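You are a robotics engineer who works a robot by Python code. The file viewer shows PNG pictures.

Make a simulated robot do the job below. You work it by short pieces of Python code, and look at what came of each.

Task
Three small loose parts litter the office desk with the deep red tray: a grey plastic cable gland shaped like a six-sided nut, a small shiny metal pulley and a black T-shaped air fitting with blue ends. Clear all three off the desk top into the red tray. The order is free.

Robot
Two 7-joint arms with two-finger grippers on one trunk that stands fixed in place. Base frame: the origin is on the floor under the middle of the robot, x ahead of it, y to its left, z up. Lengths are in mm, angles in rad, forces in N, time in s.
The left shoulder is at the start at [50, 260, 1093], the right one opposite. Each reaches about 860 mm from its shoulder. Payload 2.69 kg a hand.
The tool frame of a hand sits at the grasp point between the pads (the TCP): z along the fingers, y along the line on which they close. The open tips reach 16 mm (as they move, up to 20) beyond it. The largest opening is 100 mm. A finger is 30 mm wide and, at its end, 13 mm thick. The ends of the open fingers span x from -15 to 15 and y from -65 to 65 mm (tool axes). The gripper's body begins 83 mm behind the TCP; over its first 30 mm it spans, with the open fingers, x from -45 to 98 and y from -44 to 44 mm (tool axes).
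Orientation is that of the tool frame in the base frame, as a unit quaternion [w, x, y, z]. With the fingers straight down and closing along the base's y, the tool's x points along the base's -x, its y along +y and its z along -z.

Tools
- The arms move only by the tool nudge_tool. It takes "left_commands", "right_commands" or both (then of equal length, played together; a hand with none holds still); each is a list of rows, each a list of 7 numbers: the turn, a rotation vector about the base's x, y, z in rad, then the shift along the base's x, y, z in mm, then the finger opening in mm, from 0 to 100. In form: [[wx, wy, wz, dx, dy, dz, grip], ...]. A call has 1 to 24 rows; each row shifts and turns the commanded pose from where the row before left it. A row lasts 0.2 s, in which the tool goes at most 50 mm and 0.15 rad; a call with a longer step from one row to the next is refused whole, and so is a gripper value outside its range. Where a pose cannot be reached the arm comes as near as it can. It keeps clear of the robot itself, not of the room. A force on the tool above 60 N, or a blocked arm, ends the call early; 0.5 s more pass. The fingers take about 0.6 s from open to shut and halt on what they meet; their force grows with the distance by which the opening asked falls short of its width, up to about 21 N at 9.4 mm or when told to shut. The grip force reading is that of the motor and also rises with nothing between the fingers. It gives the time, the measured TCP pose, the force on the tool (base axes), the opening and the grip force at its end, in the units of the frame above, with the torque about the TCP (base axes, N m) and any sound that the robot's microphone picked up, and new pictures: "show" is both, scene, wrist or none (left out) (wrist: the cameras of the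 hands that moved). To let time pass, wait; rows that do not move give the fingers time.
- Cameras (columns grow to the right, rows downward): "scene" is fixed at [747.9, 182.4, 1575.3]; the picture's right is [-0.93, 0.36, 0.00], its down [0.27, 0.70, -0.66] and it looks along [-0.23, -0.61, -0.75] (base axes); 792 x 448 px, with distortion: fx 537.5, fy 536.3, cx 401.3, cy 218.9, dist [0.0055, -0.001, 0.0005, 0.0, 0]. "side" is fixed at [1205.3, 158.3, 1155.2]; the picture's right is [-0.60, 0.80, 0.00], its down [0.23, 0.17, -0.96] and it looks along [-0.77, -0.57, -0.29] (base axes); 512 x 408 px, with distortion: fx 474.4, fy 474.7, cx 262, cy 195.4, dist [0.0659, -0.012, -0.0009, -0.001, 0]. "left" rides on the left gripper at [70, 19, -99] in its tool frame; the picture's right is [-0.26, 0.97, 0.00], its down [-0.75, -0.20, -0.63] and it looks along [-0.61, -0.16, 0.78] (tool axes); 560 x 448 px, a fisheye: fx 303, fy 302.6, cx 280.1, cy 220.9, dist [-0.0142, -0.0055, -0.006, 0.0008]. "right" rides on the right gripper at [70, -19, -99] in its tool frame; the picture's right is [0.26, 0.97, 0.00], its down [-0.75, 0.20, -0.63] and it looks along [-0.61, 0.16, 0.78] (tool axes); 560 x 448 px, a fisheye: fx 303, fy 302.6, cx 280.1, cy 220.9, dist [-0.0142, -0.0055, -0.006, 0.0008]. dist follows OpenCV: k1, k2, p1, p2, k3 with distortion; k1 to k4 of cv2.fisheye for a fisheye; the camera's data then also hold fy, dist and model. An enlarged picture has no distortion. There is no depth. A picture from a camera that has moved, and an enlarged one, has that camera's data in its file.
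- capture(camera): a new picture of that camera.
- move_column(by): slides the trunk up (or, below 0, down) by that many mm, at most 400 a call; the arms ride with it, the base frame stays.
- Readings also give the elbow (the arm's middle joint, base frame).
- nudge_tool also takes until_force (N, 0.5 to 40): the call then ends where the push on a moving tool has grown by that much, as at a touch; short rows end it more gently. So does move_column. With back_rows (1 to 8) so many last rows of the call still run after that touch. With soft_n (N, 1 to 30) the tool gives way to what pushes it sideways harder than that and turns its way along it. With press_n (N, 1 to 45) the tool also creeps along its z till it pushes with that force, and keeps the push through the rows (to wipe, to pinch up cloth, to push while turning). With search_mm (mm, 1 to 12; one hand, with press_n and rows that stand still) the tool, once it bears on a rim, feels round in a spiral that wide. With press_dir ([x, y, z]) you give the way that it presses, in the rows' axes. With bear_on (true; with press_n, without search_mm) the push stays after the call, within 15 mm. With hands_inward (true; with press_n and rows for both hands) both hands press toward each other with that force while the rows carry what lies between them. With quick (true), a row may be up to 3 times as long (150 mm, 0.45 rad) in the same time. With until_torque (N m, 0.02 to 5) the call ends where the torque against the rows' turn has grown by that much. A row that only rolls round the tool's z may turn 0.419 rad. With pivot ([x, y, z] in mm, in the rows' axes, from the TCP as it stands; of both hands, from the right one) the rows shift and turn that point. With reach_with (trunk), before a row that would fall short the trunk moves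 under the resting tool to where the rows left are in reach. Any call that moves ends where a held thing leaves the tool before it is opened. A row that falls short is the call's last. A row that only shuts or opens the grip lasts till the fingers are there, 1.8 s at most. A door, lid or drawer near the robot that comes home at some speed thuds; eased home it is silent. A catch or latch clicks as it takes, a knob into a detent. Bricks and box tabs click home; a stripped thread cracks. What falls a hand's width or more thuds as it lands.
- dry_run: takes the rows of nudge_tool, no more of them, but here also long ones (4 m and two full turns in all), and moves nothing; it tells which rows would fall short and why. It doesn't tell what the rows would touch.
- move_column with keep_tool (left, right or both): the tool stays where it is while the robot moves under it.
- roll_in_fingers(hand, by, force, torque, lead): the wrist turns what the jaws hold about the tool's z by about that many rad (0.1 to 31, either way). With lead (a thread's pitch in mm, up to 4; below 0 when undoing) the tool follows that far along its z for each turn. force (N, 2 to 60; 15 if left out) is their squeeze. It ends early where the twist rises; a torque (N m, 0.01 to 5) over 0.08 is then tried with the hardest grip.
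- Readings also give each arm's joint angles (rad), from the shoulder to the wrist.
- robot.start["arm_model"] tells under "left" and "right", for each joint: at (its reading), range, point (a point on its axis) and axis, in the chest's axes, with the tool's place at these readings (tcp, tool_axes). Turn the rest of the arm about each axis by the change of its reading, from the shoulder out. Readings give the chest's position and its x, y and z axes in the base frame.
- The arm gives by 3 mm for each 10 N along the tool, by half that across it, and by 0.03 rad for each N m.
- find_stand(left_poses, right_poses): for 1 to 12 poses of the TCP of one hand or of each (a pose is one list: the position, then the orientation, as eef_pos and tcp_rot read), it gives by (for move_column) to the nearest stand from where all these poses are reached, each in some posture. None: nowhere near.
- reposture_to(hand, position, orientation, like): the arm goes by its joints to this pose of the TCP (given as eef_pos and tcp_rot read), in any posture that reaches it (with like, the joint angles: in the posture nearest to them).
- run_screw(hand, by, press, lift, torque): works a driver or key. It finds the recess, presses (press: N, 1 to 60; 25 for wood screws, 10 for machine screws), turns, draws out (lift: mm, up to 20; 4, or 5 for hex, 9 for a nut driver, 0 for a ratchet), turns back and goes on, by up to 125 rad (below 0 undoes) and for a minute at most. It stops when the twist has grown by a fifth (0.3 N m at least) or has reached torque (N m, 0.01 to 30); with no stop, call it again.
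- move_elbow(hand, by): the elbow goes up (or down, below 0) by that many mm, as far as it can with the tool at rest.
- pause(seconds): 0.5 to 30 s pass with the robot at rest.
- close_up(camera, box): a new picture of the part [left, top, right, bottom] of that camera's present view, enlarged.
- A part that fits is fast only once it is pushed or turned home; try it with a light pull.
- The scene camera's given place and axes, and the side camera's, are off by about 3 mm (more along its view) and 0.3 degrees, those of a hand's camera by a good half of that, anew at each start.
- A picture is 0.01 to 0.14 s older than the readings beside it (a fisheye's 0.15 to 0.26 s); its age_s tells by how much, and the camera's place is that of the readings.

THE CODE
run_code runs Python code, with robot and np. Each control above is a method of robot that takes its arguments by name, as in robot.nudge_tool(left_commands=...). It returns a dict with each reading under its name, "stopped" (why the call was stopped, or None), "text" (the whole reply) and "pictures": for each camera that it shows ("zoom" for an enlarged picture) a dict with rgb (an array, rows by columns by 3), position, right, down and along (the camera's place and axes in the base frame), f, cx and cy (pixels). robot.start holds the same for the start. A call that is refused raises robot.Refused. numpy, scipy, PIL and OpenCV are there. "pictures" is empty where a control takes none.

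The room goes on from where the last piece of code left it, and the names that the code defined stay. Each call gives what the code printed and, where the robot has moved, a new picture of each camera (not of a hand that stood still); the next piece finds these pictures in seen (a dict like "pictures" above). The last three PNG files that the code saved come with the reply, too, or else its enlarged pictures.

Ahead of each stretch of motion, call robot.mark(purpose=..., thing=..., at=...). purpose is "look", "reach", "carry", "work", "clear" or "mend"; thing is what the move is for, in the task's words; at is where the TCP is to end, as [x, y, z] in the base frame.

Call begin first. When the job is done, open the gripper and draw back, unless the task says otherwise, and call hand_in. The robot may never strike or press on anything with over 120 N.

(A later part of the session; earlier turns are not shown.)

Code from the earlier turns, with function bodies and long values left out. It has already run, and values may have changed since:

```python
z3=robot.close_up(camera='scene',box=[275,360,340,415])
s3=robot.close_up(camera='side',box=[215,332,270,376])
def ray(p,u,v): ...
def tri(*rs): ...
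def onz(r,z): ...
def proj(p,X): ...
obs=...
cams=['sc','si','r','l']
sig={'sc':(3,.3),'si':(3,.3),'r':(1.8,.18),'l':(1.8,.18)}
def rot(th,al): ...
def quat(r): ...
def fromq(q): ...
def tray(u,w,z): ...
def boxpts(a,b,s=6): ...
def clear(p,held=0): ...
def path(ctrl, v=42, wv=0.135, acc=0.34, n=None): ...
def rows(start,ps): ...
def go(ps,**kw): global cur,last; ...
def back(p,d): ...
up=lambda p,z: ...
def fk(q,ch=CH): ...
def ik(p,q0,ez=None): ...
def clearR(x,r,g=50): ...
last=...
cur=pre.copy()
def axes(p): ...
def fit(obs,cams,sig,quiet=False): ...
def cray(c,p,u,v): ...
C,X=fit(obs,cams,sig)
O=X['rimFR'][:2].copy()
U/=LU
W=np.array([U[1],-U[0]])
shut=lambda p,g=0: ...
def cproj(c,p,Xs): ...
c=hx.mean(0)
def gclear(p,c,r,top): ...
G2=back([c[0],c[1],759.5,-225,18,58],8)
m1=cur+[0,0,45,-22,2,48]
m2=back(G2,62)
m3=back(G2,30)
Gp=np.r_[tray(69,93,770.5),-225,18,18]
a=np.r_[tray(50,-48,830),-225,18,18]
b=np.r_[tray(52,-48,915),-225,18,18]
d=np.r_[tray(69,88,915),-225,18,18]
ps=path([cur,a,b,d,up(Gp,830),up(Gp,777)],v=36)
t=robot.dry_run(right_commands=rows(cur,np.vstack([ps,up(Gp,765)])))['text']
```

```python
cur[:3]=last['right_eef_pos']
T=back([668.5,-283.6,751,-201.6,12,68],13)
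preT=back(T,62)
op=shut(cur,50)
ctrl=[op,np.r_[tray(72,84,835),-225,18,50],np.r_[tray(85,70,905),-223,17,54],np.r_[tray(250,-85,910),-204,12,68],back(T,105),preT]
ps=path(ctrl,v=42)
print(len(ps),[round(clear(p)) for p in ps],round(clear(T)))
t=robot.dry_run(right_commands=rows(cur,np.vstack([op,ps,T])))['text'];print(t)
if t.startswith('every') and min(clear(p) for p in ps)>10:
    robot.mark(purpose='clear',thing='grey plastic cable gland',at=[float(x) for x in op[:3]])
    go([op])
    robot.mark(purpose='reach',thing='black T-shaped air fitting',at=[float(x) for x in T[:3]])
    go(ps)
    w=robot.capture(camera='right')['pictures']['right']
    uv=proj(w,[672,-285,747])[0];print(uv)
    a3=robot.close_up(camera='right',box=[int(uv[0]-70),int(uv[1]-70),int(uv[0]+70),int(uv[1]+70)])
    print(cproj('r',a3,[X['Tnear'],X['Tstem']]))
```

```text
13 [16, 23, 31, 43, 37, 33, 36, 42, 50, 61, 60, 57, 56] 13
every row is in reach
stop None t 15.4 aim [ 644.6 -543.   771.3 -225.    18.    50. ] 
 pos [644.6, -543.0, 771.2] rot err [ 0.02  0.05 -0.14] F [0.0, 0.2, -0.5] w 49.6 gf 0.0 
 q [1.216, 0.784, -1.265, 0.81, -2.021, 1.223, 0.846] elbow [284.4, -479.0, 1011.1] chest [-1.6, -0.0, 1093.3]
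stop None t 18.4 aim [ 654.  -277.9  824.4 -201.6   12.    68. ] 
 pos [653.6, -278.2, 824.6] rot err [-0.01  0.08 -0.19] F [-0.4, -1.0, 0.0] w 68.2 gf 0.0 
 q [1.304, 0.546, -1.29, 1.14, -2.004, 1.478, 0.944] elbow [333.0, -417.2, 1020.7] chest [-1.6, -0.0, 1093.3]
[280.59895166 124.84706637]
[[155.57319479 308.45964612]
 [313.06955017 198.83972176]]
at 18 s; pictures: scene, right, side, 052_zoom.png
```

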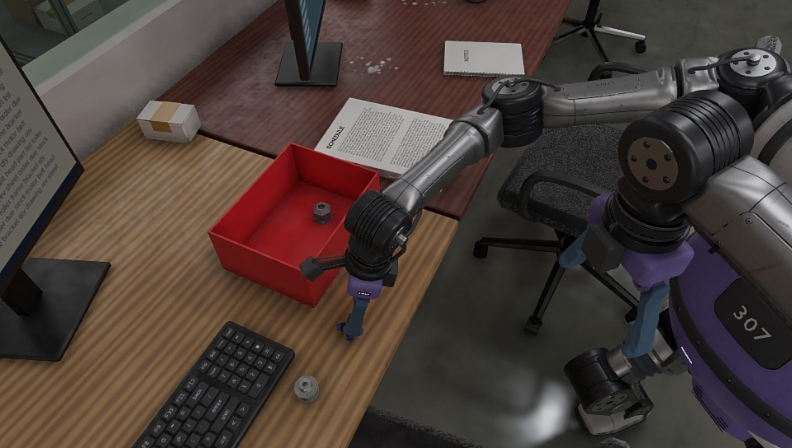

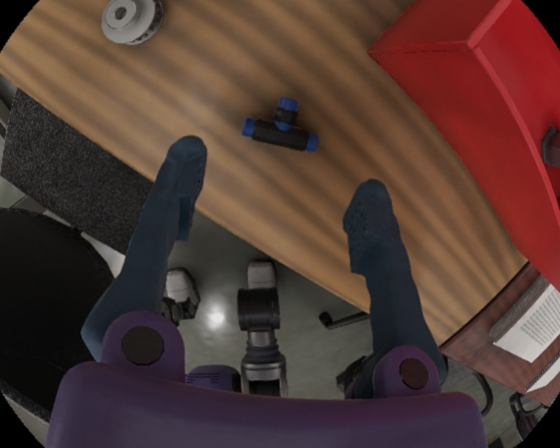

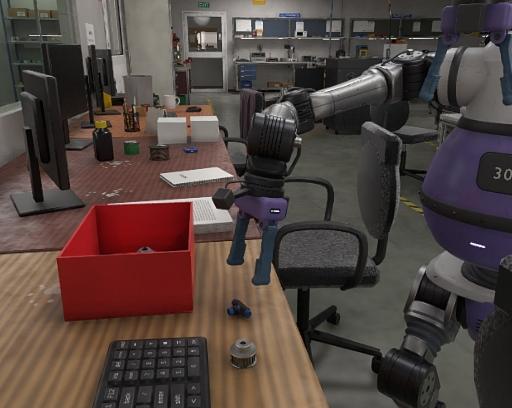

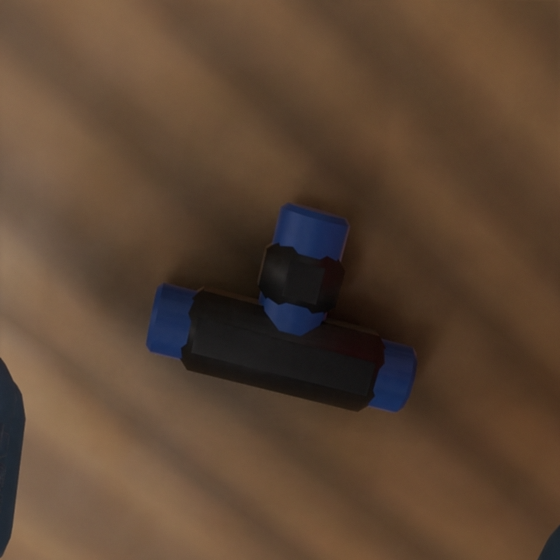

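```python
a4=robot.close_up(camera='right',box=[90,0,180,70])
obs['Tnear'].append(('r',a3,151,317));obs['Tstem'].append(('r',a3,316,210));obs['botNR'].append(('r',w,367,52));obs['pulley'].append(('r',w,120.5,13.5))
C,X=fit(obs,cams,sig)
zT=X['Tnear'][2]
e1=onz(cray('r',a3,151,317),zT);e2=onz(cray('r',a3,413,380),zT)
print(e1,e2,(e1+e2)/2,np.linalg.norm(e1-e2),np.degrees(np.arctan2(*(e1-e2)[1::-1])))
```

```text
sc [0.2 2.6 7.1] [-0.34 -0.36 -0.32]
si [-0.   1.3 -0. ] [-0.01  0.09 -0.22]
r [-1.  -0.5 -2.4] [ 0.03  0.   -0.15]
l [ 1.1  0.6 -1. ] [-0.02  0.07 -0.07]
gland [ 474.3 -473.4  773.6] [0.5 0.6 1.6]
pulley [ 764.4 -201.2  768.2] [0.7 0.6 1.5]
Tnear [ 675.9 -261.2  747.7] [0.6 0.6 1.6]
Tstem [ 689.8 -291.6  747.4] [0.6 0.7 1.7]
rimNR [ 716.5 -345.8  849.8] [0.7 0.6 1.5]
botNR [ 716.9 -346.   741.4] [0.6 0.6 1.6]
rimNL [ 854.8 -489.8  849.3] [0.8 0.9 1.6]
botNL [ 854.9 -488.4  740.6] [0.9 1.4 2. ]
rimFL [ 667.8 -667.2  850.2] [0.7 0.9 1.7]
rimFR [ 530.3 -525.4  850.1] [0.6 0.8 1.6]
botFR [ 530.7 -524.6  742.5] [0.6 1.  2. ]
gbase [ 479.1 -453.6  740.7] [1.  1.2 1.9]
ghex [ 479.1 -454.6  766.3] [0.5 0.5 1.6]
ghex2 [ 492.6 -468.2  766.5] [0.5 0.6 1.6]
cost 17.01036517364042
[ 675.9 -260.8  747.7] [ 658.5 -306.5  747.7] [ 667.2  -283.65  747.7 ] 48.900408996244586 69.15596980260577
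at 18 s; pictures: 054_zoom.png
```

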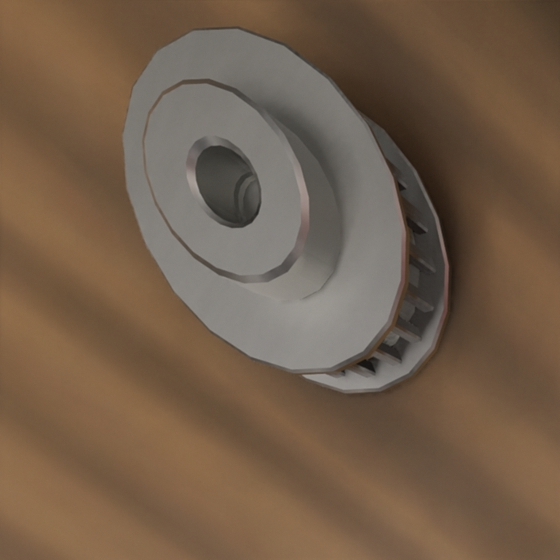

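```python
cur[:3]=last['right_eef_pos']
T=back([667.8,-283.7,749.5,-201.2,12,66],13)
ps=path([cur,back(T,30),up(T,768)],v=26)
go(ps)
go([up(T,z) for z in (765,763.2,762.2)],until_force=3)
a5=robot.close_up(camera='side',box=[205,275,275,331])
```

```text
stop None t 19.7 aim [ 665.3 -282.7  768.  -201.2   12.    66. ] 
 pos [664.8, -281.5, 766.1] rot err [ 0.05  0.07 -0.13] F [0.1, 0.8, -0.4] w 68.2 gf 0.1 
 q [1.234, 0.489, -1.312, 1.0, -2.032, 1.356, 0.881] elbow [335.9, -400.0, 998.5] chest [-1.6, -0.0, 1093.3]
stop None t 20.6 aim [ 665.3 -282.7  762.2 -201.2   12.    66. ] 
 pos [667.3, -281.7, 760.3] rot err [ 0.03 -0.04 -0.13] F [0.3, -0.9, 0.3] w 68.2 gf 0.1 
 q [1.229, 0.483, -1.314, 0.986, -2.033, 1.344, 0.876] elbow [334.0, -394.8, 995.3] chest [-1.7, -0.0, 1093.3]
at 21 s; pictures: scene, right, side, 057_zoom.png
```

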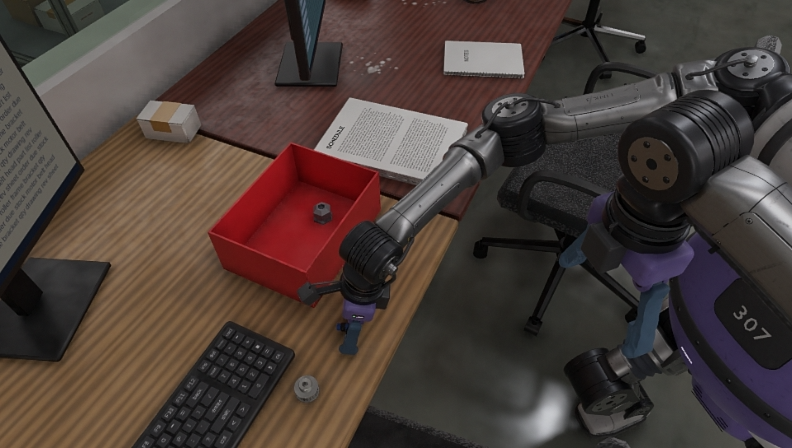

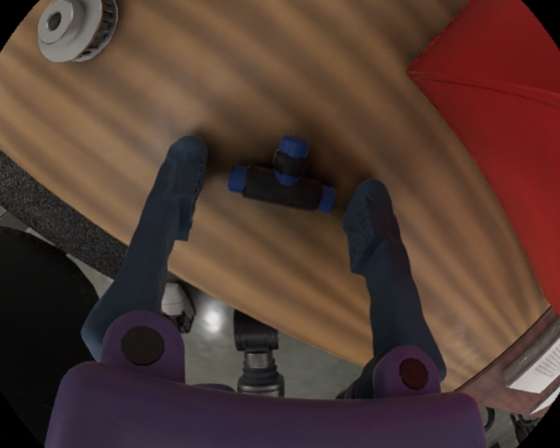

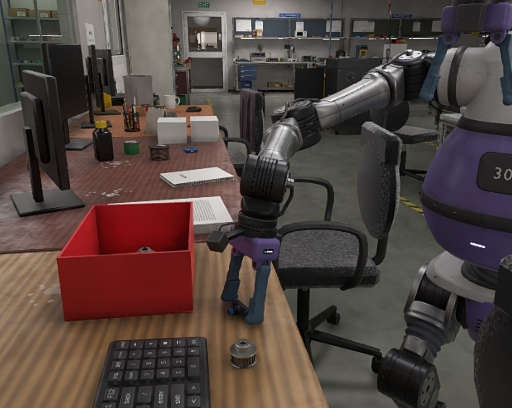

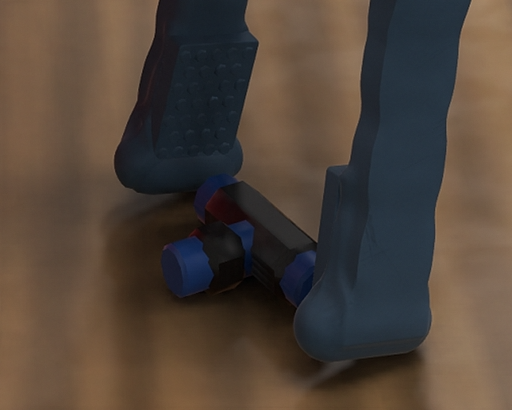

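```python
cur[:3]=last['right_eef_pos']
go([shut(cur,35)])
a5=robot.close_up(camera='side',box=[205,275,275,331])
a6=robot.close_up(camera='right',box=[200,100,360,260])
```

```text
stop None t 21.5 aim [ 667.3 -281.7  760.3 -201.2   12.    35. ] 
 pos [667.1, -281.6, 760.8] rot err [-0.11 -0.13 -0.02] F [0.3, 0.2, 3.5] w 40.1 gf 9.9 
 q [1.229, 0.483, -1.314, 0.99, -2.035, 1.346, 0.878] elbow [334.0, -397.4, 993.2] chest [-1.8, 0.1, 1093.3]
at 22 s; pictures: scene, right, side, 060_zoom.png, 061_zoom.png
```

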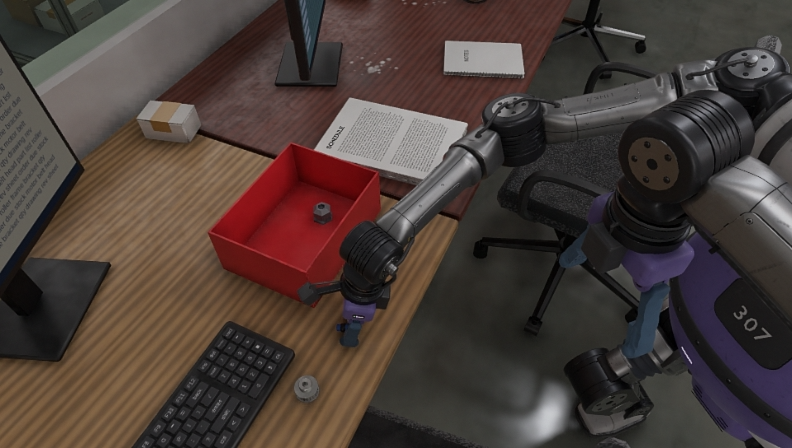

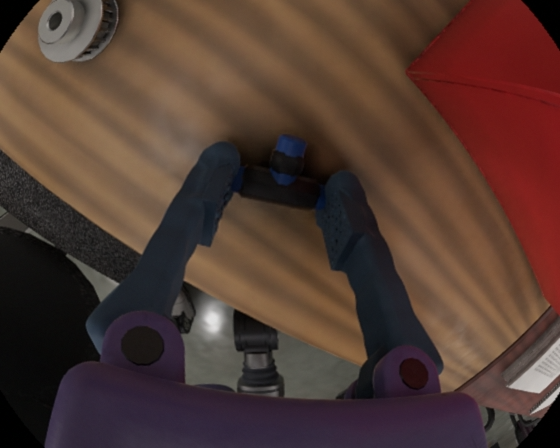

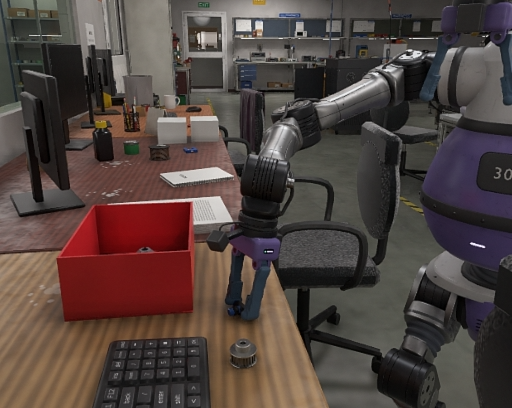

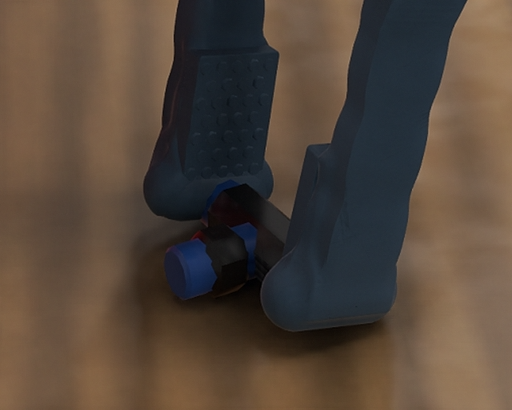

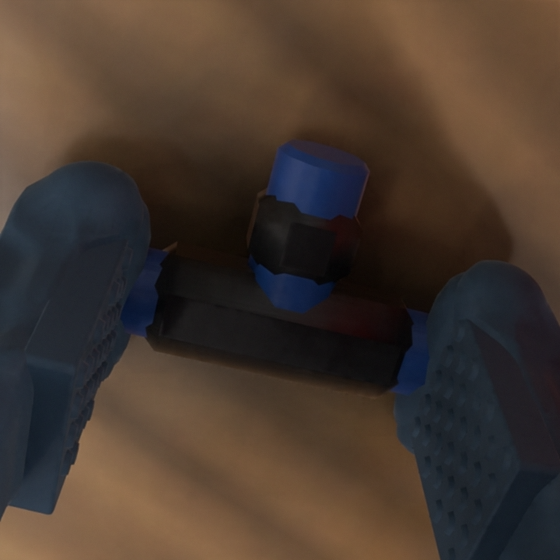

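```python
BODY=np.vstack([boxpts((-25,-48,-113),(25,48,-78)),boxpts((-46,-22,-120),(-20,22,-83)),boxpts((-38,-38,-160),(38,38,-113),8),boxpts((25,-44,-125),(98,10,-83))])
gl=onz(cray('sc',seen['scene'],322,207.5),777.7);print(gl,(gl[:2]-O)@U,(gl[:2]-O)@W)
Tp=np.r_[tray(148,103,766),-217,22,35]
print(Tp,clear(shut(Tp,58)),gclear(shut(Tp,58),gl,21,778),np.linalg.norm(back(Tp,205)[:3]-[48,-260,1093]))
a=up(cur,815);b=up(cur,912);b[3:5]=-204,14;d=np.r_[tray(150,95,912),-216,21,35]
ps=path([cur,a,b,d,up(Tp,830),up(Tp,775)],v=38,acc=0.26)
print(len(ps),[round(clear(p,1)) for p in ps],ps[:,2].round())
print(robot.dry_run(right_commands=rows(cur,np.vstack([ps,up(Tp,760)])))['text'])
```

```text
[ 646.3 -541.   777.7] 73.16231804493013 91.10551140678658
[ 708.51431415 -497.73874004  766.         -217.           22.           35.        ] 12.088287156184167 7.12459466846196 643.7787339208851
16 [37, 39, 39, 39, 35, 34, 32, 26, 28, 49, 62, 51, 37, 23, 18, 16] [770. 788. 816. 852. 886. 904. 911. 912. 910. 904. 887. 853. 820. 795. 781. 775.]
every row is in reach
at 22 s; pictures: scene, side
```

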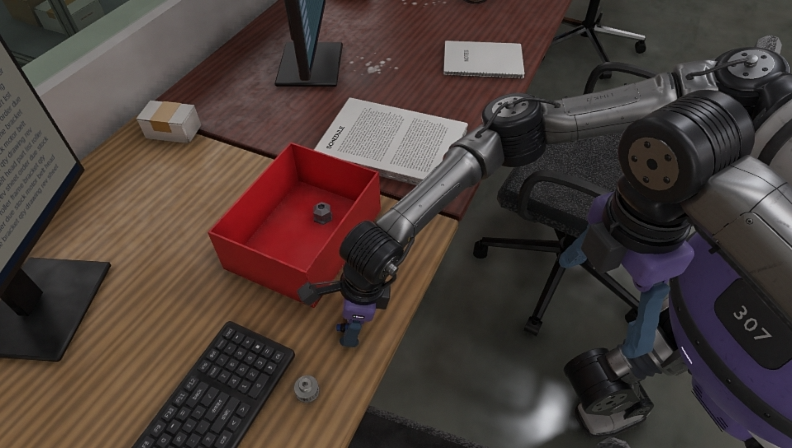

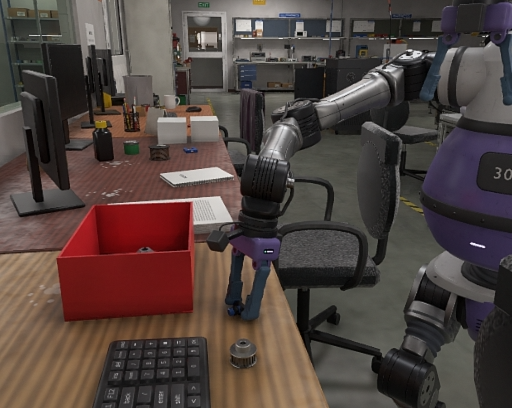

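```python
Tp=np.r_[tray(148,108,766),-217,25,35];d=np.r_[tray(150,98,912),-216,23,35]
ps=path([cur,a,b,d,up(Tp,830),up(Tp,775)],v=38,acc=0.22)
print(len(ps),[round(clear(p,1)) for p in ps],clear(shut(Tp,58)))
robot.mark(purpose='carry',thing='black T-shaped air fitting',at=[float(x) for x in Tp[:3]])
go(ps)
if not last['stopped'] and last['right_gripper_width']>37:
    cur[:3]=last['right_eef_pos']
    go([up(cur,z) for z in (770,768,766.5,765.2,764)],until_force=3)
print(last['text'])
```

```text
17 [37, 39, 39, 39, 38, 33, 34, 28, 25, 39, 62, 49, 45, 30, 21, 16, 15] 10.6883376806184
stop None t 25.2 aim [ 712.  -501.3  775.  -217.    25.    35. ] 
 pos [712.1, -502.6, 775.3] rot err [ 0.12  0.11 -0.01] F [0.5, -0.7, 0.5] w 40.1 gf 8.8 
 q [1.269, 0.567, -1.274, 0.55, -2.091, 1.077, 0.698] elbow [327.7, -421.9, 1015.6] chest [-1.6, -0.0, 1093.3]
stop stopped in row 5 (right hand): the force on the tool changed by as much as was asked; the commanded pose now lies on the row's line, as far along as the tool got t 26.9 aim [ 712.1 -502.6  764.  -217.    25.    35. ] 
 pos [712.2, -502.0, 766.8] rot err [ 0.05  0.25 -0.04] F [-0.2, -0.2, 0.3] w 40.1 gf 8.9 
 q [1.26, 0.553, -1.274, 0.531, -2.091, 1.059, 0.696] elbow [330.5, -418.2, 1005.0] chest [-1.6, -0.0, 1093.3]
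time_s: 26.9
left_eef_pos: [443.1, -29.1, 1092.9]
left_tcp_rot: [-0.001, 0.0, 1.0, 0.001]
left_contact_force: [0.7, -0.3, 0.4]
left_wrist_torque: [0.01, -0.02, 0.01]
left_gripper_width: 99.9
left_grasp_force: 0.1
left_joint angles: [1.936, 0.079, -1.414, 1.358, -1.244, 1.819, -1.791]
left_elbow: [361.8, 265.5, 1212.0]
right_eef_pos: [712.2, -502.0, 766.8]
right_tcp_rot: [0.069, 0.926, -0.31, 0.203]
right_contact_force: [-0.2, -0.2, 0.3]
right_wrist_torque: [0.03, 0.02, -0.01]
right_gripper_width: 40.1
right_grasp_force: 8.9
right_joint angles: [1.26, 0.553, -1.274, 0.531, -2.091, 1.059, 0.696]
right_elbow: [330.5, -418.2, 1005.0]
right joints allow a turn about the tool's z of: [2.269, -3.665]
trunk travel left (down, up): [-150.0, 172.0]
chest position: [-1.6, -0.0, 1093.3]
chest axes: [[1.0, 0.0, 0.0], [0.0, 1.0, 0.0], [0.0, 0.0, 1.0]]
stopped in row 5 (right hand): the force on the tool changed by as much as was asked; the commanded pose now lies on the row's line, as far along as the tool got
at 27 s; pictures: scene, right, side
```

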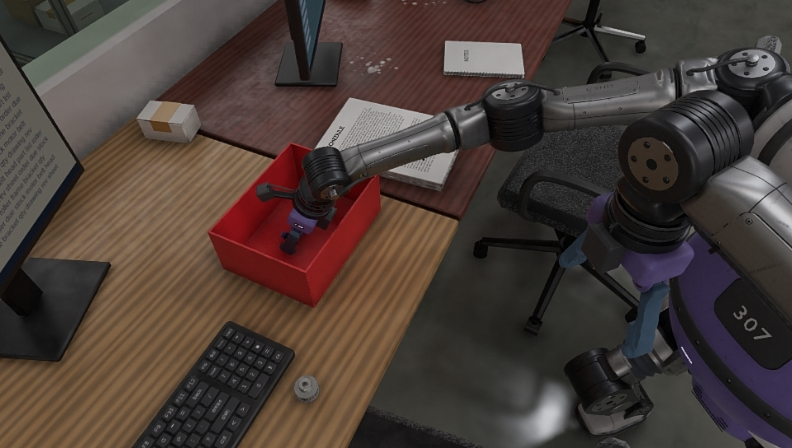

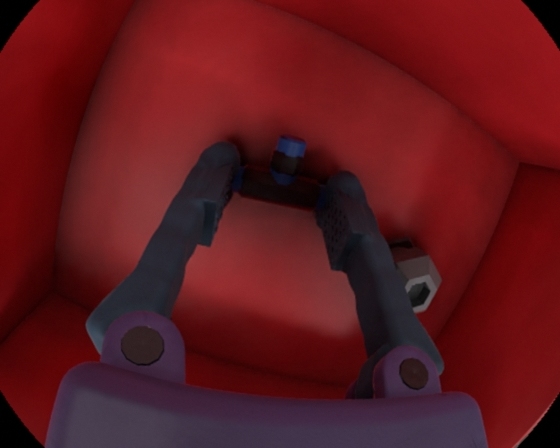

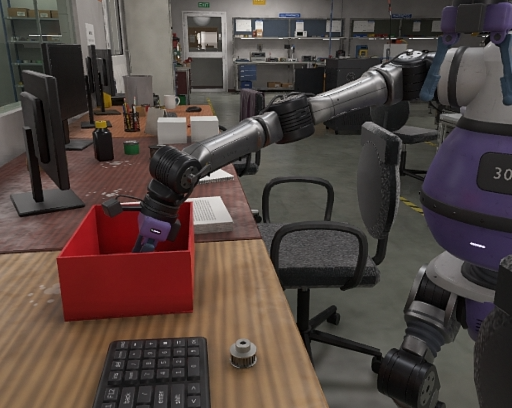

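```python
cur[:3]=last['right_eef_pos']
k1=onz(cray('sc',z3,0,440),742);k2=onz(cray('sc',z3,278,0),742)
kd=(k1-k2)/np.linalg.norm(k1-k2);kn=np.array([-kd[1],kd[0],0]);pc=X['pulley']
print(k1,k2,np.degrees(np.arctan2(kd[1],kd[0])),(pc-k1)@kn)
def kclear(p):
    g=p[5]/2
    Q=rot(p[3],p[4]).apply(boxpts((-15,-g-15,-25),(15,g+15,19),3))+p[:3]
    return float(((Q-k1)@kn).min())
for th,al in [(-195,32),(-200,33),(-200,35),(-205,36)]:
    Pu=back([pc[0],pc[1],758.7,th,al,56],7)
    print(th,al,Pu.round(1),round(kclear(Pu),1),np.linalg.norm(back(Pu,205)[:3]-[48,-260,1093]).round())
for u_,w_,th,al in [(70,150,-222,33),(75,148,-225,33),(78,150,-225,33)]:
    Pp=np.r_[tray(u_,w_,769),th,al,52]
    print(Pp.round(),clear(Pp),gclear(Pp,gl,21,778),np.linalg.norm(back(Pp,205)[:3]-[48,-260,1093]).round())
```

```text
[ 844.5 -190.7  742. ] [ 774.6 -260.7  742. ] 45.040954803255886 49.21340021723889
-195 32 [ 760.9 -200.3  764.6 -195.    32.    56. ] 11.2 633.0
-200 33 [ 760.9 -199.9  764.6 -200.    33.    56. ] 13.7 635.0
-200 35 [ 760.7 -199.9  764.4 -200.    35.    56. ] 13.7 631.0
-205 36 [ 760.7 -199.5  764.4 -205.    36.    56. ] 16.5 635.0
[ 685. -586.  769. -222.   33.   52.] 12.147494577438776 16.711197773529005 627.0
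[ 687. -581.  769. -225.   33.   52.] 21.34575749541955 19.186301969907845 629.0
[ 691. -580.  769. -225.   33.   52.] 19.70480937918765 19.06053412196312 632.0
at 27 s; pictures: none, as the robot has not moved
```

```python
Pu=back([pc[0],pc[1],758.7,-197,33,58],7)
preP=back(Pu,62)
op=shut(cur,56);op[2]+=1
ctrl=[op,np.r_[tray(149,100,835),-217,25,56],np.r_[tray(160,85,905),-215,26,56],np.r_[720,-270,910,-200,31,58],back(Pu,105),preP]
ps=path(ctrl,v=42)
print(len(ps),[round(clear(p)) for p in ps])
t=robot.dry_run(right_commands=rows(cur,np.vstack([op,ps,Pu])))['text'];print(t)
if t.startswith('every') and min(clear(p) for p in ps)>10:
    robot.mark(purpose='clear',thing='black T-shaped air fitting',at=[float(x) for x in op[:3]])
    go([shut(cur,56)])
    robot.mark(purpose='reach',thing='small shiny metal pulley',at=[float(x) for x in Pu[:3]])
    go(ps)
    w=robot.capture(camera='right')['pictures']['right']
    uv=proj(w,pc)[0];print(uv)
    a7=robot.close_up(camera='right',box=[int(uv[0]-70),int(uv[1]-70),int(uv[0]+70),int(uv[1]+70)])
    print(cproj('r',a7,[pc]))
```

```text
14 [16, 24, 54, 53, 38, 31, 35, 32, 39, 60, 86, 105, 109, 109]
every row is in reach
stop None t 27.7 aim [ 712.2 -502.   766.8 -217.    25.    56. ] 
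 pos [710.5, -500.4, 765.7] rot err [ 0.02  0.15 -0.03] F [0.0, -0.3, 2.7] w 55.7 gf 0.2 
 q [1.26, 0.552, -1.276, 0.529, -2.091, 1.059, 0.696] elbow [330.5, -418.2, 1005.0] chest [-1.8, 0.2, 1093.4]
stop None t 30.9 aim [ 728.5 -190.2  816.6 -197.    33.    58. ] 
 pos [728.1, -190.1, 813.7] rot err [ 0.27  0.05 -0.08] F [0.7, 0.0, 0.2] w 58.6 gf 0.0 
 q [1.304, 0.305, -1.391, 0.995, -2.335, 1.208, 1.082] elbow [359.8, -343.2, 1012.7] chest [-1.6, -0.0, 1093.3]
[284.48801167 134.43083352]
[[286.59158983 316.99966816]]
at 31 s; pictures: scene, right, side, 072_zoom.png
```

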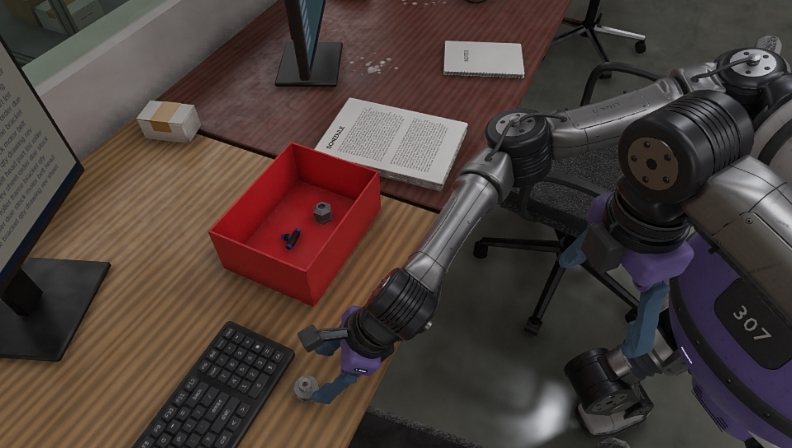

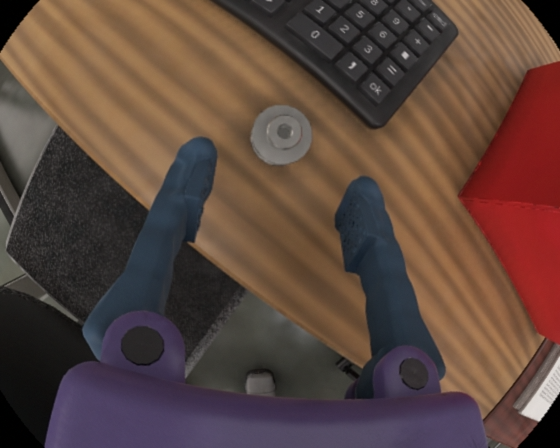

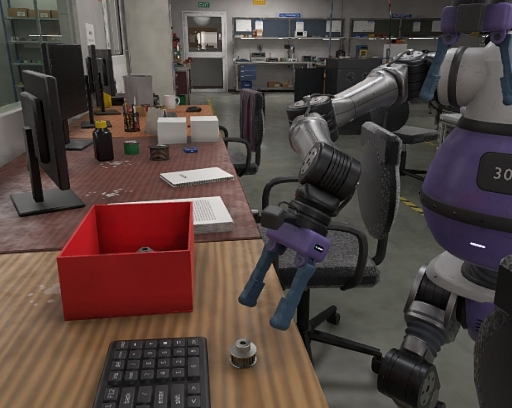

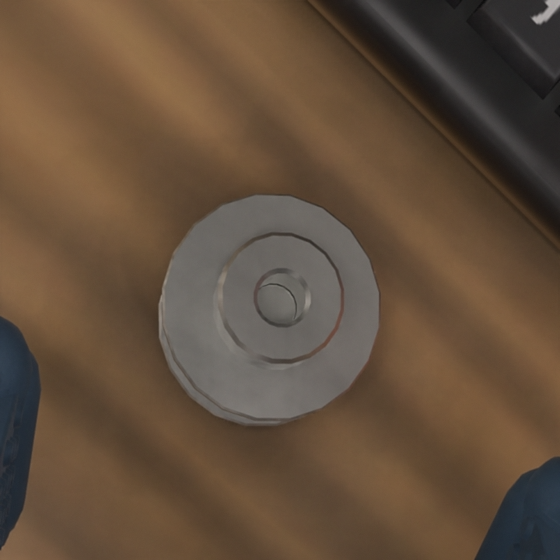

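```python
print('pulley',onz(cray('r',a7,282,297),pc[2]),pc.round(1), tri(cray('r',a7,282,297),cray('sc',z3,377,194),cray('si',s3,261,103),cray('r',a4,225,182)))
u1=robot.close_up(camera='scene',box=[190,130,400,320])
u2=robot.close_up(camera='side',box=[40,185,220,335])
u3=robot.close_up(camera='side',box=[215,332,270,376])
```

```text
pulley [ 767.6 -200.7  768.2] [ 764.4 -201.2  768.2] (array([ 765.5, -200.7,  768.7]), [2.0, 0.5, 0.5, 1.2])
at 31 s; pictures: 074_zoom.png, 075_zoom.png, 076_zoom.png
```

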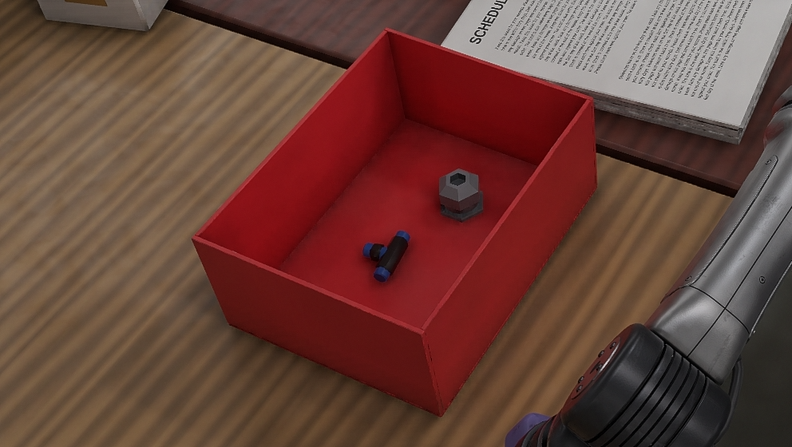

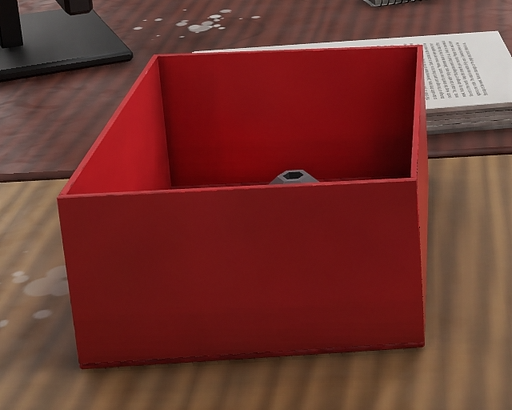

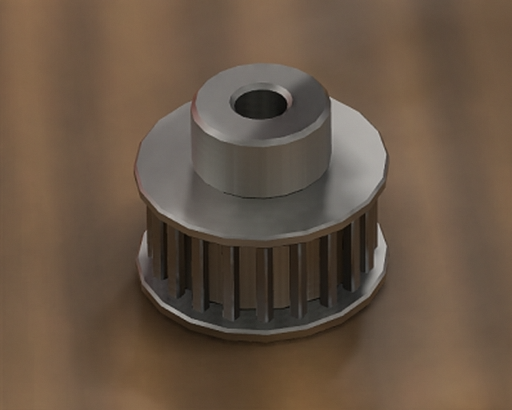

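```python
O=O+[-1.3,-1.5]
cur[:3]=(np.array(last['right_eef_pos'])+cur[:3])/2
Pu=back([767,-200.8,759,-197,33,58],7)
ps=path([cur,back(Pu,30),back(Pu,4)],v=26)
go(ps)
go([back(Pu,1.5),Pu],until_force=3)
a8=robot.close_up(camera='side',box=[205,310,295,382])
a9=robot.close_up(camera='right',box=[200,100,360,260])
```

```text
stop None t 32.2 aim [ 761.3 -199.   768.2 -197.    33.    58. ] 
 pos [760.2, -198.7, 769.4] rot err [ 0.27  0.05 -0.08] F [-0.5, 0.4, -0.1] w 58.6 gf 0.1 
 q [1.269, 0.161, -1.386, 0.639, -2.311, 1.025, 0.935] elbow [365.2, -293.2, 995.3] chest [-1.6, -0.0, 1093.3]
stop None t 32.9 aim [ 763.4 -199.7  764.9 -197.    33.    58. ] 
 pos [761.3, -199.5, 766.1] rot err [ 0.3   0.04 -0.19] F [-0.9, 0.5, 0.2] w 58.6 gf 0.0 
 q [1.267, 0.143, -1.386, 0.6, -2.307, 1.007, 0.923] elbow [361.4, -286.6, 997.1] chest [-1.6, -0.0, 1093.3]
at 33 s; pictures: scene, right, side, 079_zoom.png, 080_zoom.png
```

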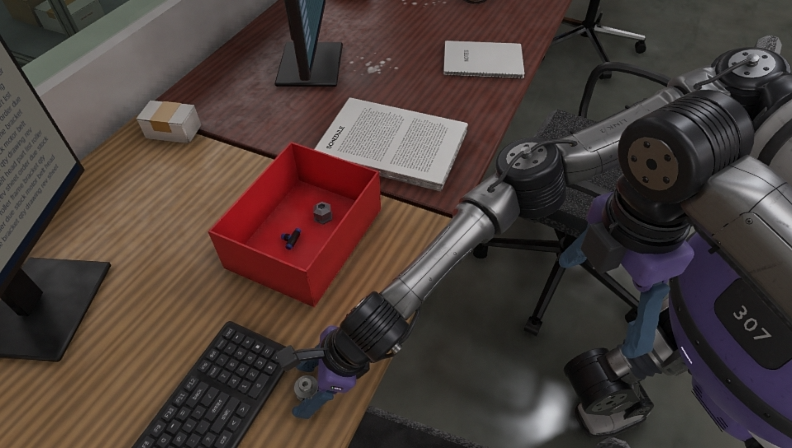

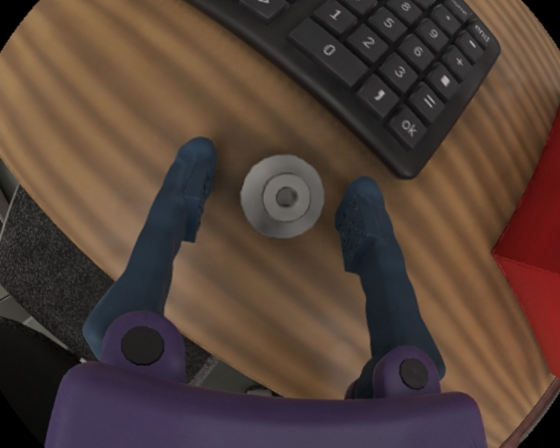

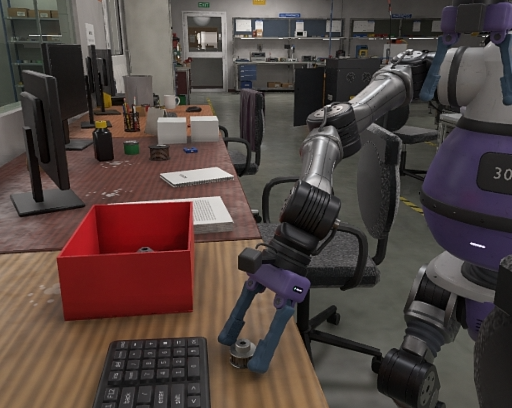

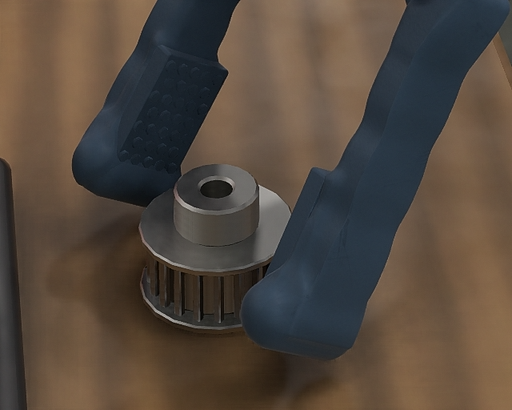

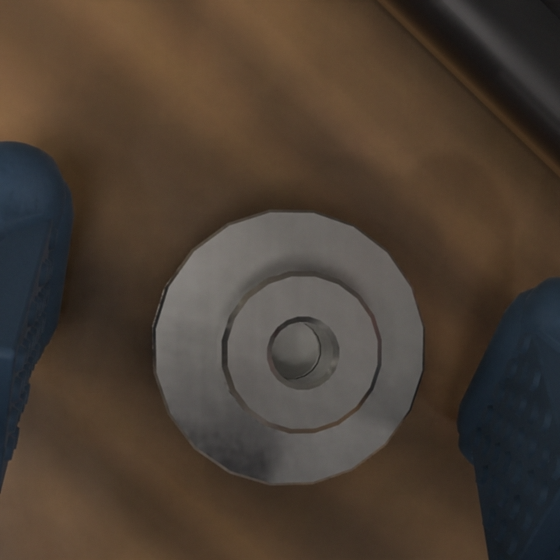

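```python
cur[:3]=last['right_eef_pos']
p=shut(cur,52);p[2]-=1.8;p[0]+=0.8
go([p,shut(p,22)])
a8=robot.close_up(camera='side',box=[205,310,295,382])
a9=robot.close_up(camera='right',box=[200,100,360,260])
```

```text
stop None t 33.6 aim [ 762.1 -199.5  764.3 -197.    33.    22. ] 
 pos [763.5, -199.3, 764.3] rot err [ 0.25 -0.06 -0.08] F [0.0, -0.9, 0.3] w 35.1 gf 21.1 
 q [1.265, 0.14, -1.386, 0.592, -2.307, 1.0, 0.918] elbow [366.6, -285.5, 994.1] chest [-1.7, -0.0, 1093.3]
at 34 s; pictures: scene, right, side, 083_zoom.png, 084_zoom.png
```

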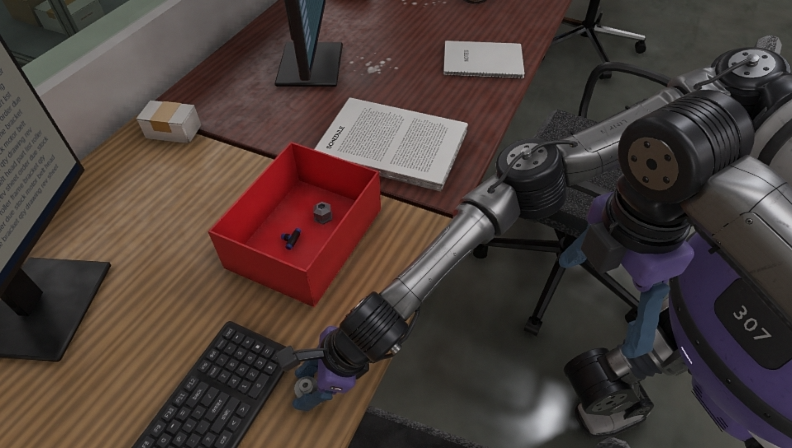

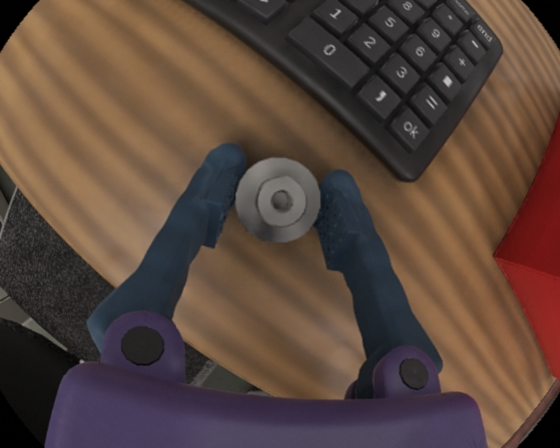

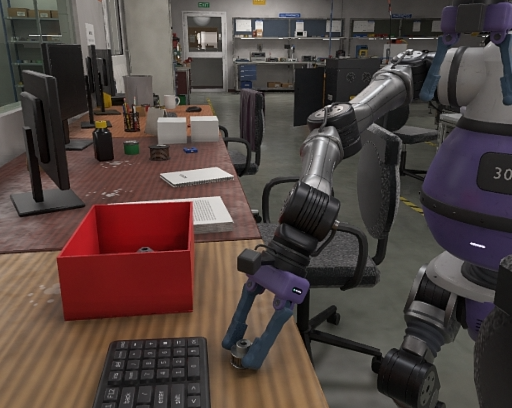

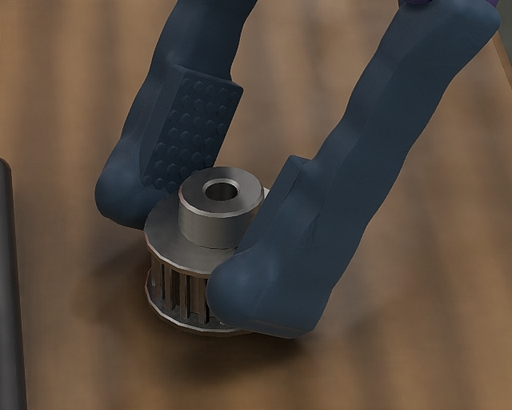

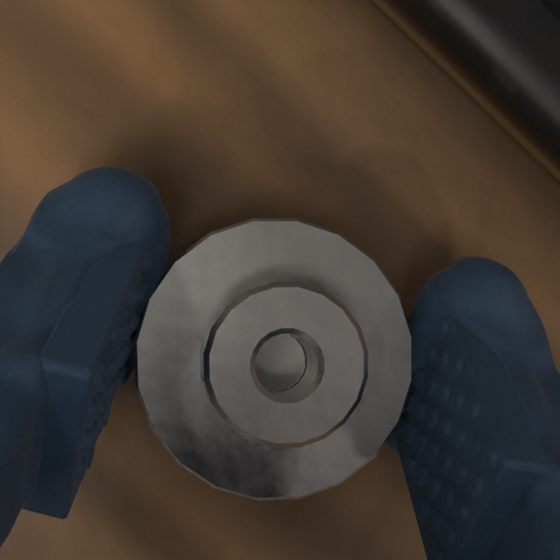

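```python
cur[:3]=last['right_eef_pos']
gl=onz(cray('sc',u1,458,179),777.7);tf=onz(cray('sc',u1,390,256),751.5)
print([((x[:2]-O)@U,(x[:2]-O)@W) for x in (gl,tf)])
Pp=np.r_[tray(74,146,768.6),-224,33,22]
a=up(cur,815);a[0]-=6;b=up(cur,915);b[0]-=14;b[3]=-200;d=np.r_[tray(80,130,920),-223,33,22];e=np.r_[tray(74,144,830),-224,33,22]
ps=path([cur,a,b,d,e,up(Pp,776)],v=42,acc=0.25)
print(len(ps),[round(clear(p,1)) for p in ps],clear(shut(Pp,52)),gclear(shut(Pp,52),gl,21,778),gclear(shut(Pp,52),tf,26,759))
print(robot.dry_run(right_commands=rows(cur,np.vstack([ps,up(Pp,764)])))['text'])
```

```text
[(np.float64(72.36816988355412), np.float64(93.80908842580843)), (np.float64(151.4389240975976), np.float64(114.84562397761282))]
19 [110, 110, 109, 116, 108, 74, 42, 27, 29, 36, 56, 74, 65, 41, 12, 8, 7, 6, 6] 18.929944035136863 15.915578478501256 14.625004904967215
every row is in reach
at 34 s; pictures: scene, side
```

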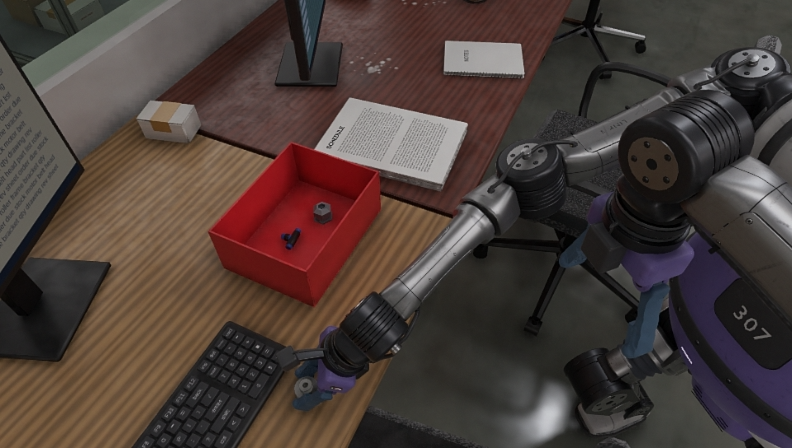

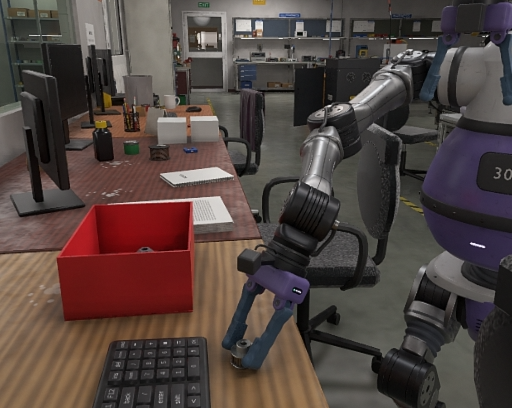

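```python
robot.mark(purpose='carry',thing='small shiny metal pulley',at=[float(x) for x in Pp[:3]])
go(ps)
if not last['stopped'] and last['right_gripper_width']>30:
    cur[:3]=last['right_eef_pos']
    go([up(cur,z) for z in (772,770,768.7,767.5,766.3,765.3)],until_force=2.5)
```

```text
stop None t 37.8 aim [ 683.6 -581.5  776.  -224.    33.    22. ] 
 pos [684.6, -581.8, 774.7] rot err [-0.11  0.2  -0.05] F [-0.5, 0.4, -0.4] w 35.1 gf 21.4 
 q [1.204, 0.745, -1.279, 0.721, -2.224, 0.991, 0.892] elbow [293.8, -466.6, 1007.0] chest [-1.5, -0.0, 1093.3]
stop stopped in row 6 (right hand): the force on the tool changed by as much as was asked; the commanded pose now lies on the row's line, as far along as the tool got t 39.5 aim [ 684.6 -581.8  765.3 -224.    33.    22. ] 
 pos [685.6, -581.5, 767.5] rot err [-0.08  0.19 -0.15] F [-0.3, 0.4, -0.3] w 35.1 gf 20.6 
 q [1.196, 0.737, -1.279, 0.705, -2.222, 0.977, 0.89] elbow [290.7, -465.6, 1000.1] chest [-1.7, -0.0, 1093.3]
at 40 s; pictures: scene, right, side
```

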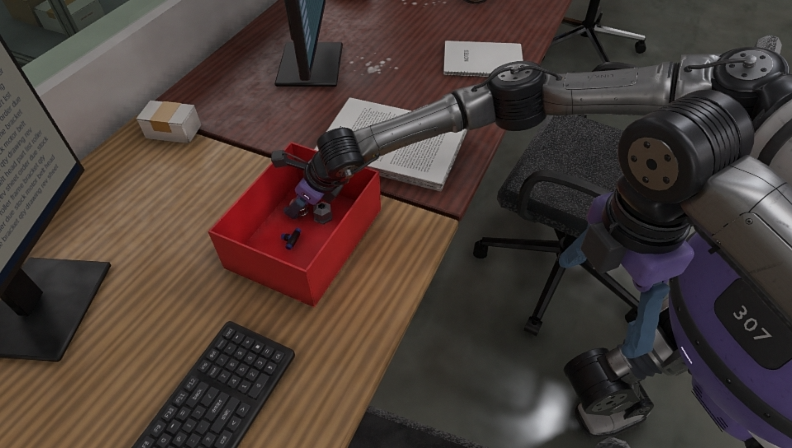

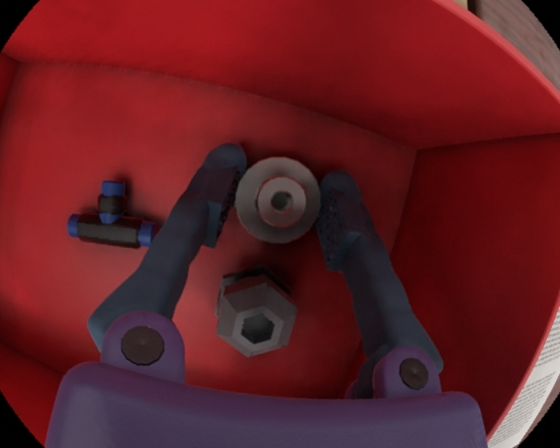

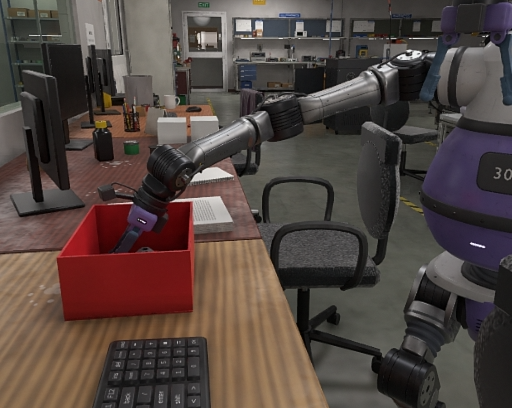

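```python
cur[:3]=last['right_eef_pos']
op=shut(cur,52)
end=np.r_[tray(65,20,1000),-215,25,80]
ps=path([op,np.r_[tray(75,138,835),-224,33,52],np.r_[tray(74,105,930),-222,31,54],end],v=42)
print(len(ps),[round(clear(p)) for p in ps])
t=robot.dry_run(right_commands=rows(cur,np.vstack([op,ps])))['text'];print(t)
if t.startswith('every') and min(clear(p) for p in ps)>10:
    robot.mark(purpose='clear',thing='small shiny metal pulley',at=[float(x) for x in end[:3]])
    go(np.vstack([op,ps]))
    f1=robot.close_up(camera='scene',box=[190,130,400,320])
    print(last['text'])
```

```text
9 [21, 23, 28, 32, 55, 82, 106, 120, 126]
every row is in reach
stop None t 42.8 aim [ 589.9 -496.9 1000.  -215.    25.    80. ] 
 pos [586.0, -498.1, 999.6] rot err [0.1  0.04 0.22] F [0.2, 0.3, 0.3] w 80.7 gf 0.0 
 q [1.478, 1.063, -1.152, 1.457, -2.016, 1.641, 0.904] elbow [225.9, -538.5, 1087.5] chest [-1.6, -0.0, 1093.3]
time_s: 42.8
left_eef_pos: [443.2, -29.2, 1092.9]
left_tcp_rot: [-0.001, 0.0, 1.0, 0.001]
left_contact_force: [0.2, 0.2, -0.4]
left_wrist_torque: [0.0, -0.01, -0.01]
left_gripper_width: 99.9
left_grasp_force: 0.1
left_joint angles: [1.936, 0.079, -1.414, 1.358, -1.244, 1.819, -1.791]
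left_elbow: [361.8, 265.5, 1212.0]
right_eef_pos: [586.0, -498.1, 999.6]
right_tcp_rot: [0.064, 0.932, -0.292, 0.206]
right_contact_force: [0.2, 0.3, 0.3]
right_wrist_torque: [-0.02, 0.03, -0.02]
right_gripper_width: 80.7
right_grasp_force: 0.0
right_joint angles: [1.478, 1.063, -1.152, 1.457, -2.016, 1.641, 0.904]
right_elbow: [225.9, -538.5, 1087.5]
right joints allow a turn about the tool's z of: [2.094, -3.84]
trunk travel left (down, up): [-150.0, 172.0]
chest position: [-1.6, -0.0, 1093.3]
chest axes: [[1.0, 0.0, 0.0], [0.0, 1.0, 0.0], [0.0, 0.0, 1.0]]
at 43 s; pictures: scene, right, side, 093_zoom.png
```

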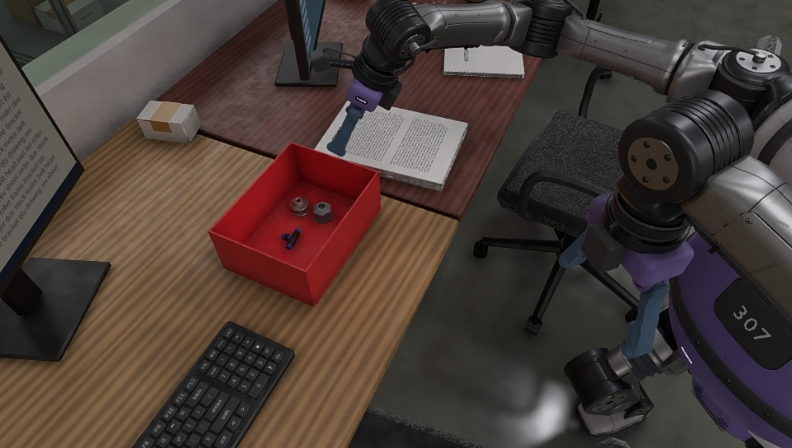

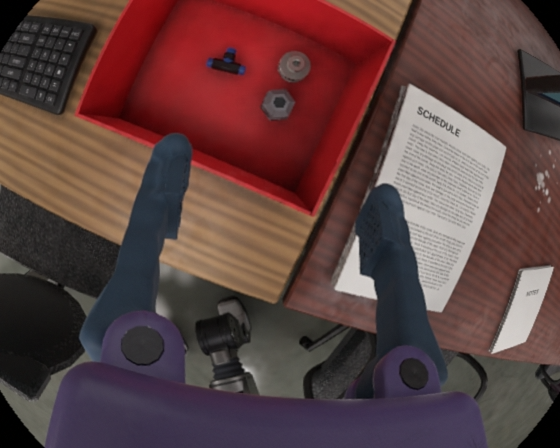

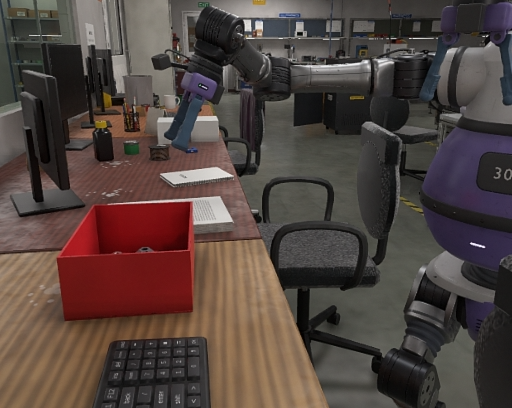

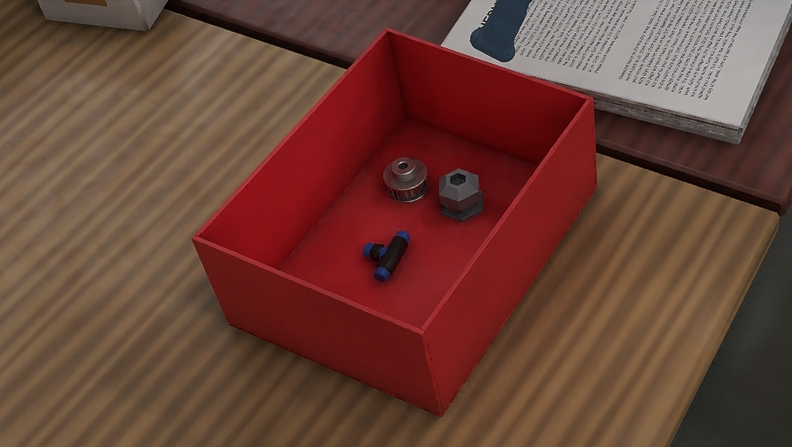

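Request:
hand_in()

```text
Handed in.
```

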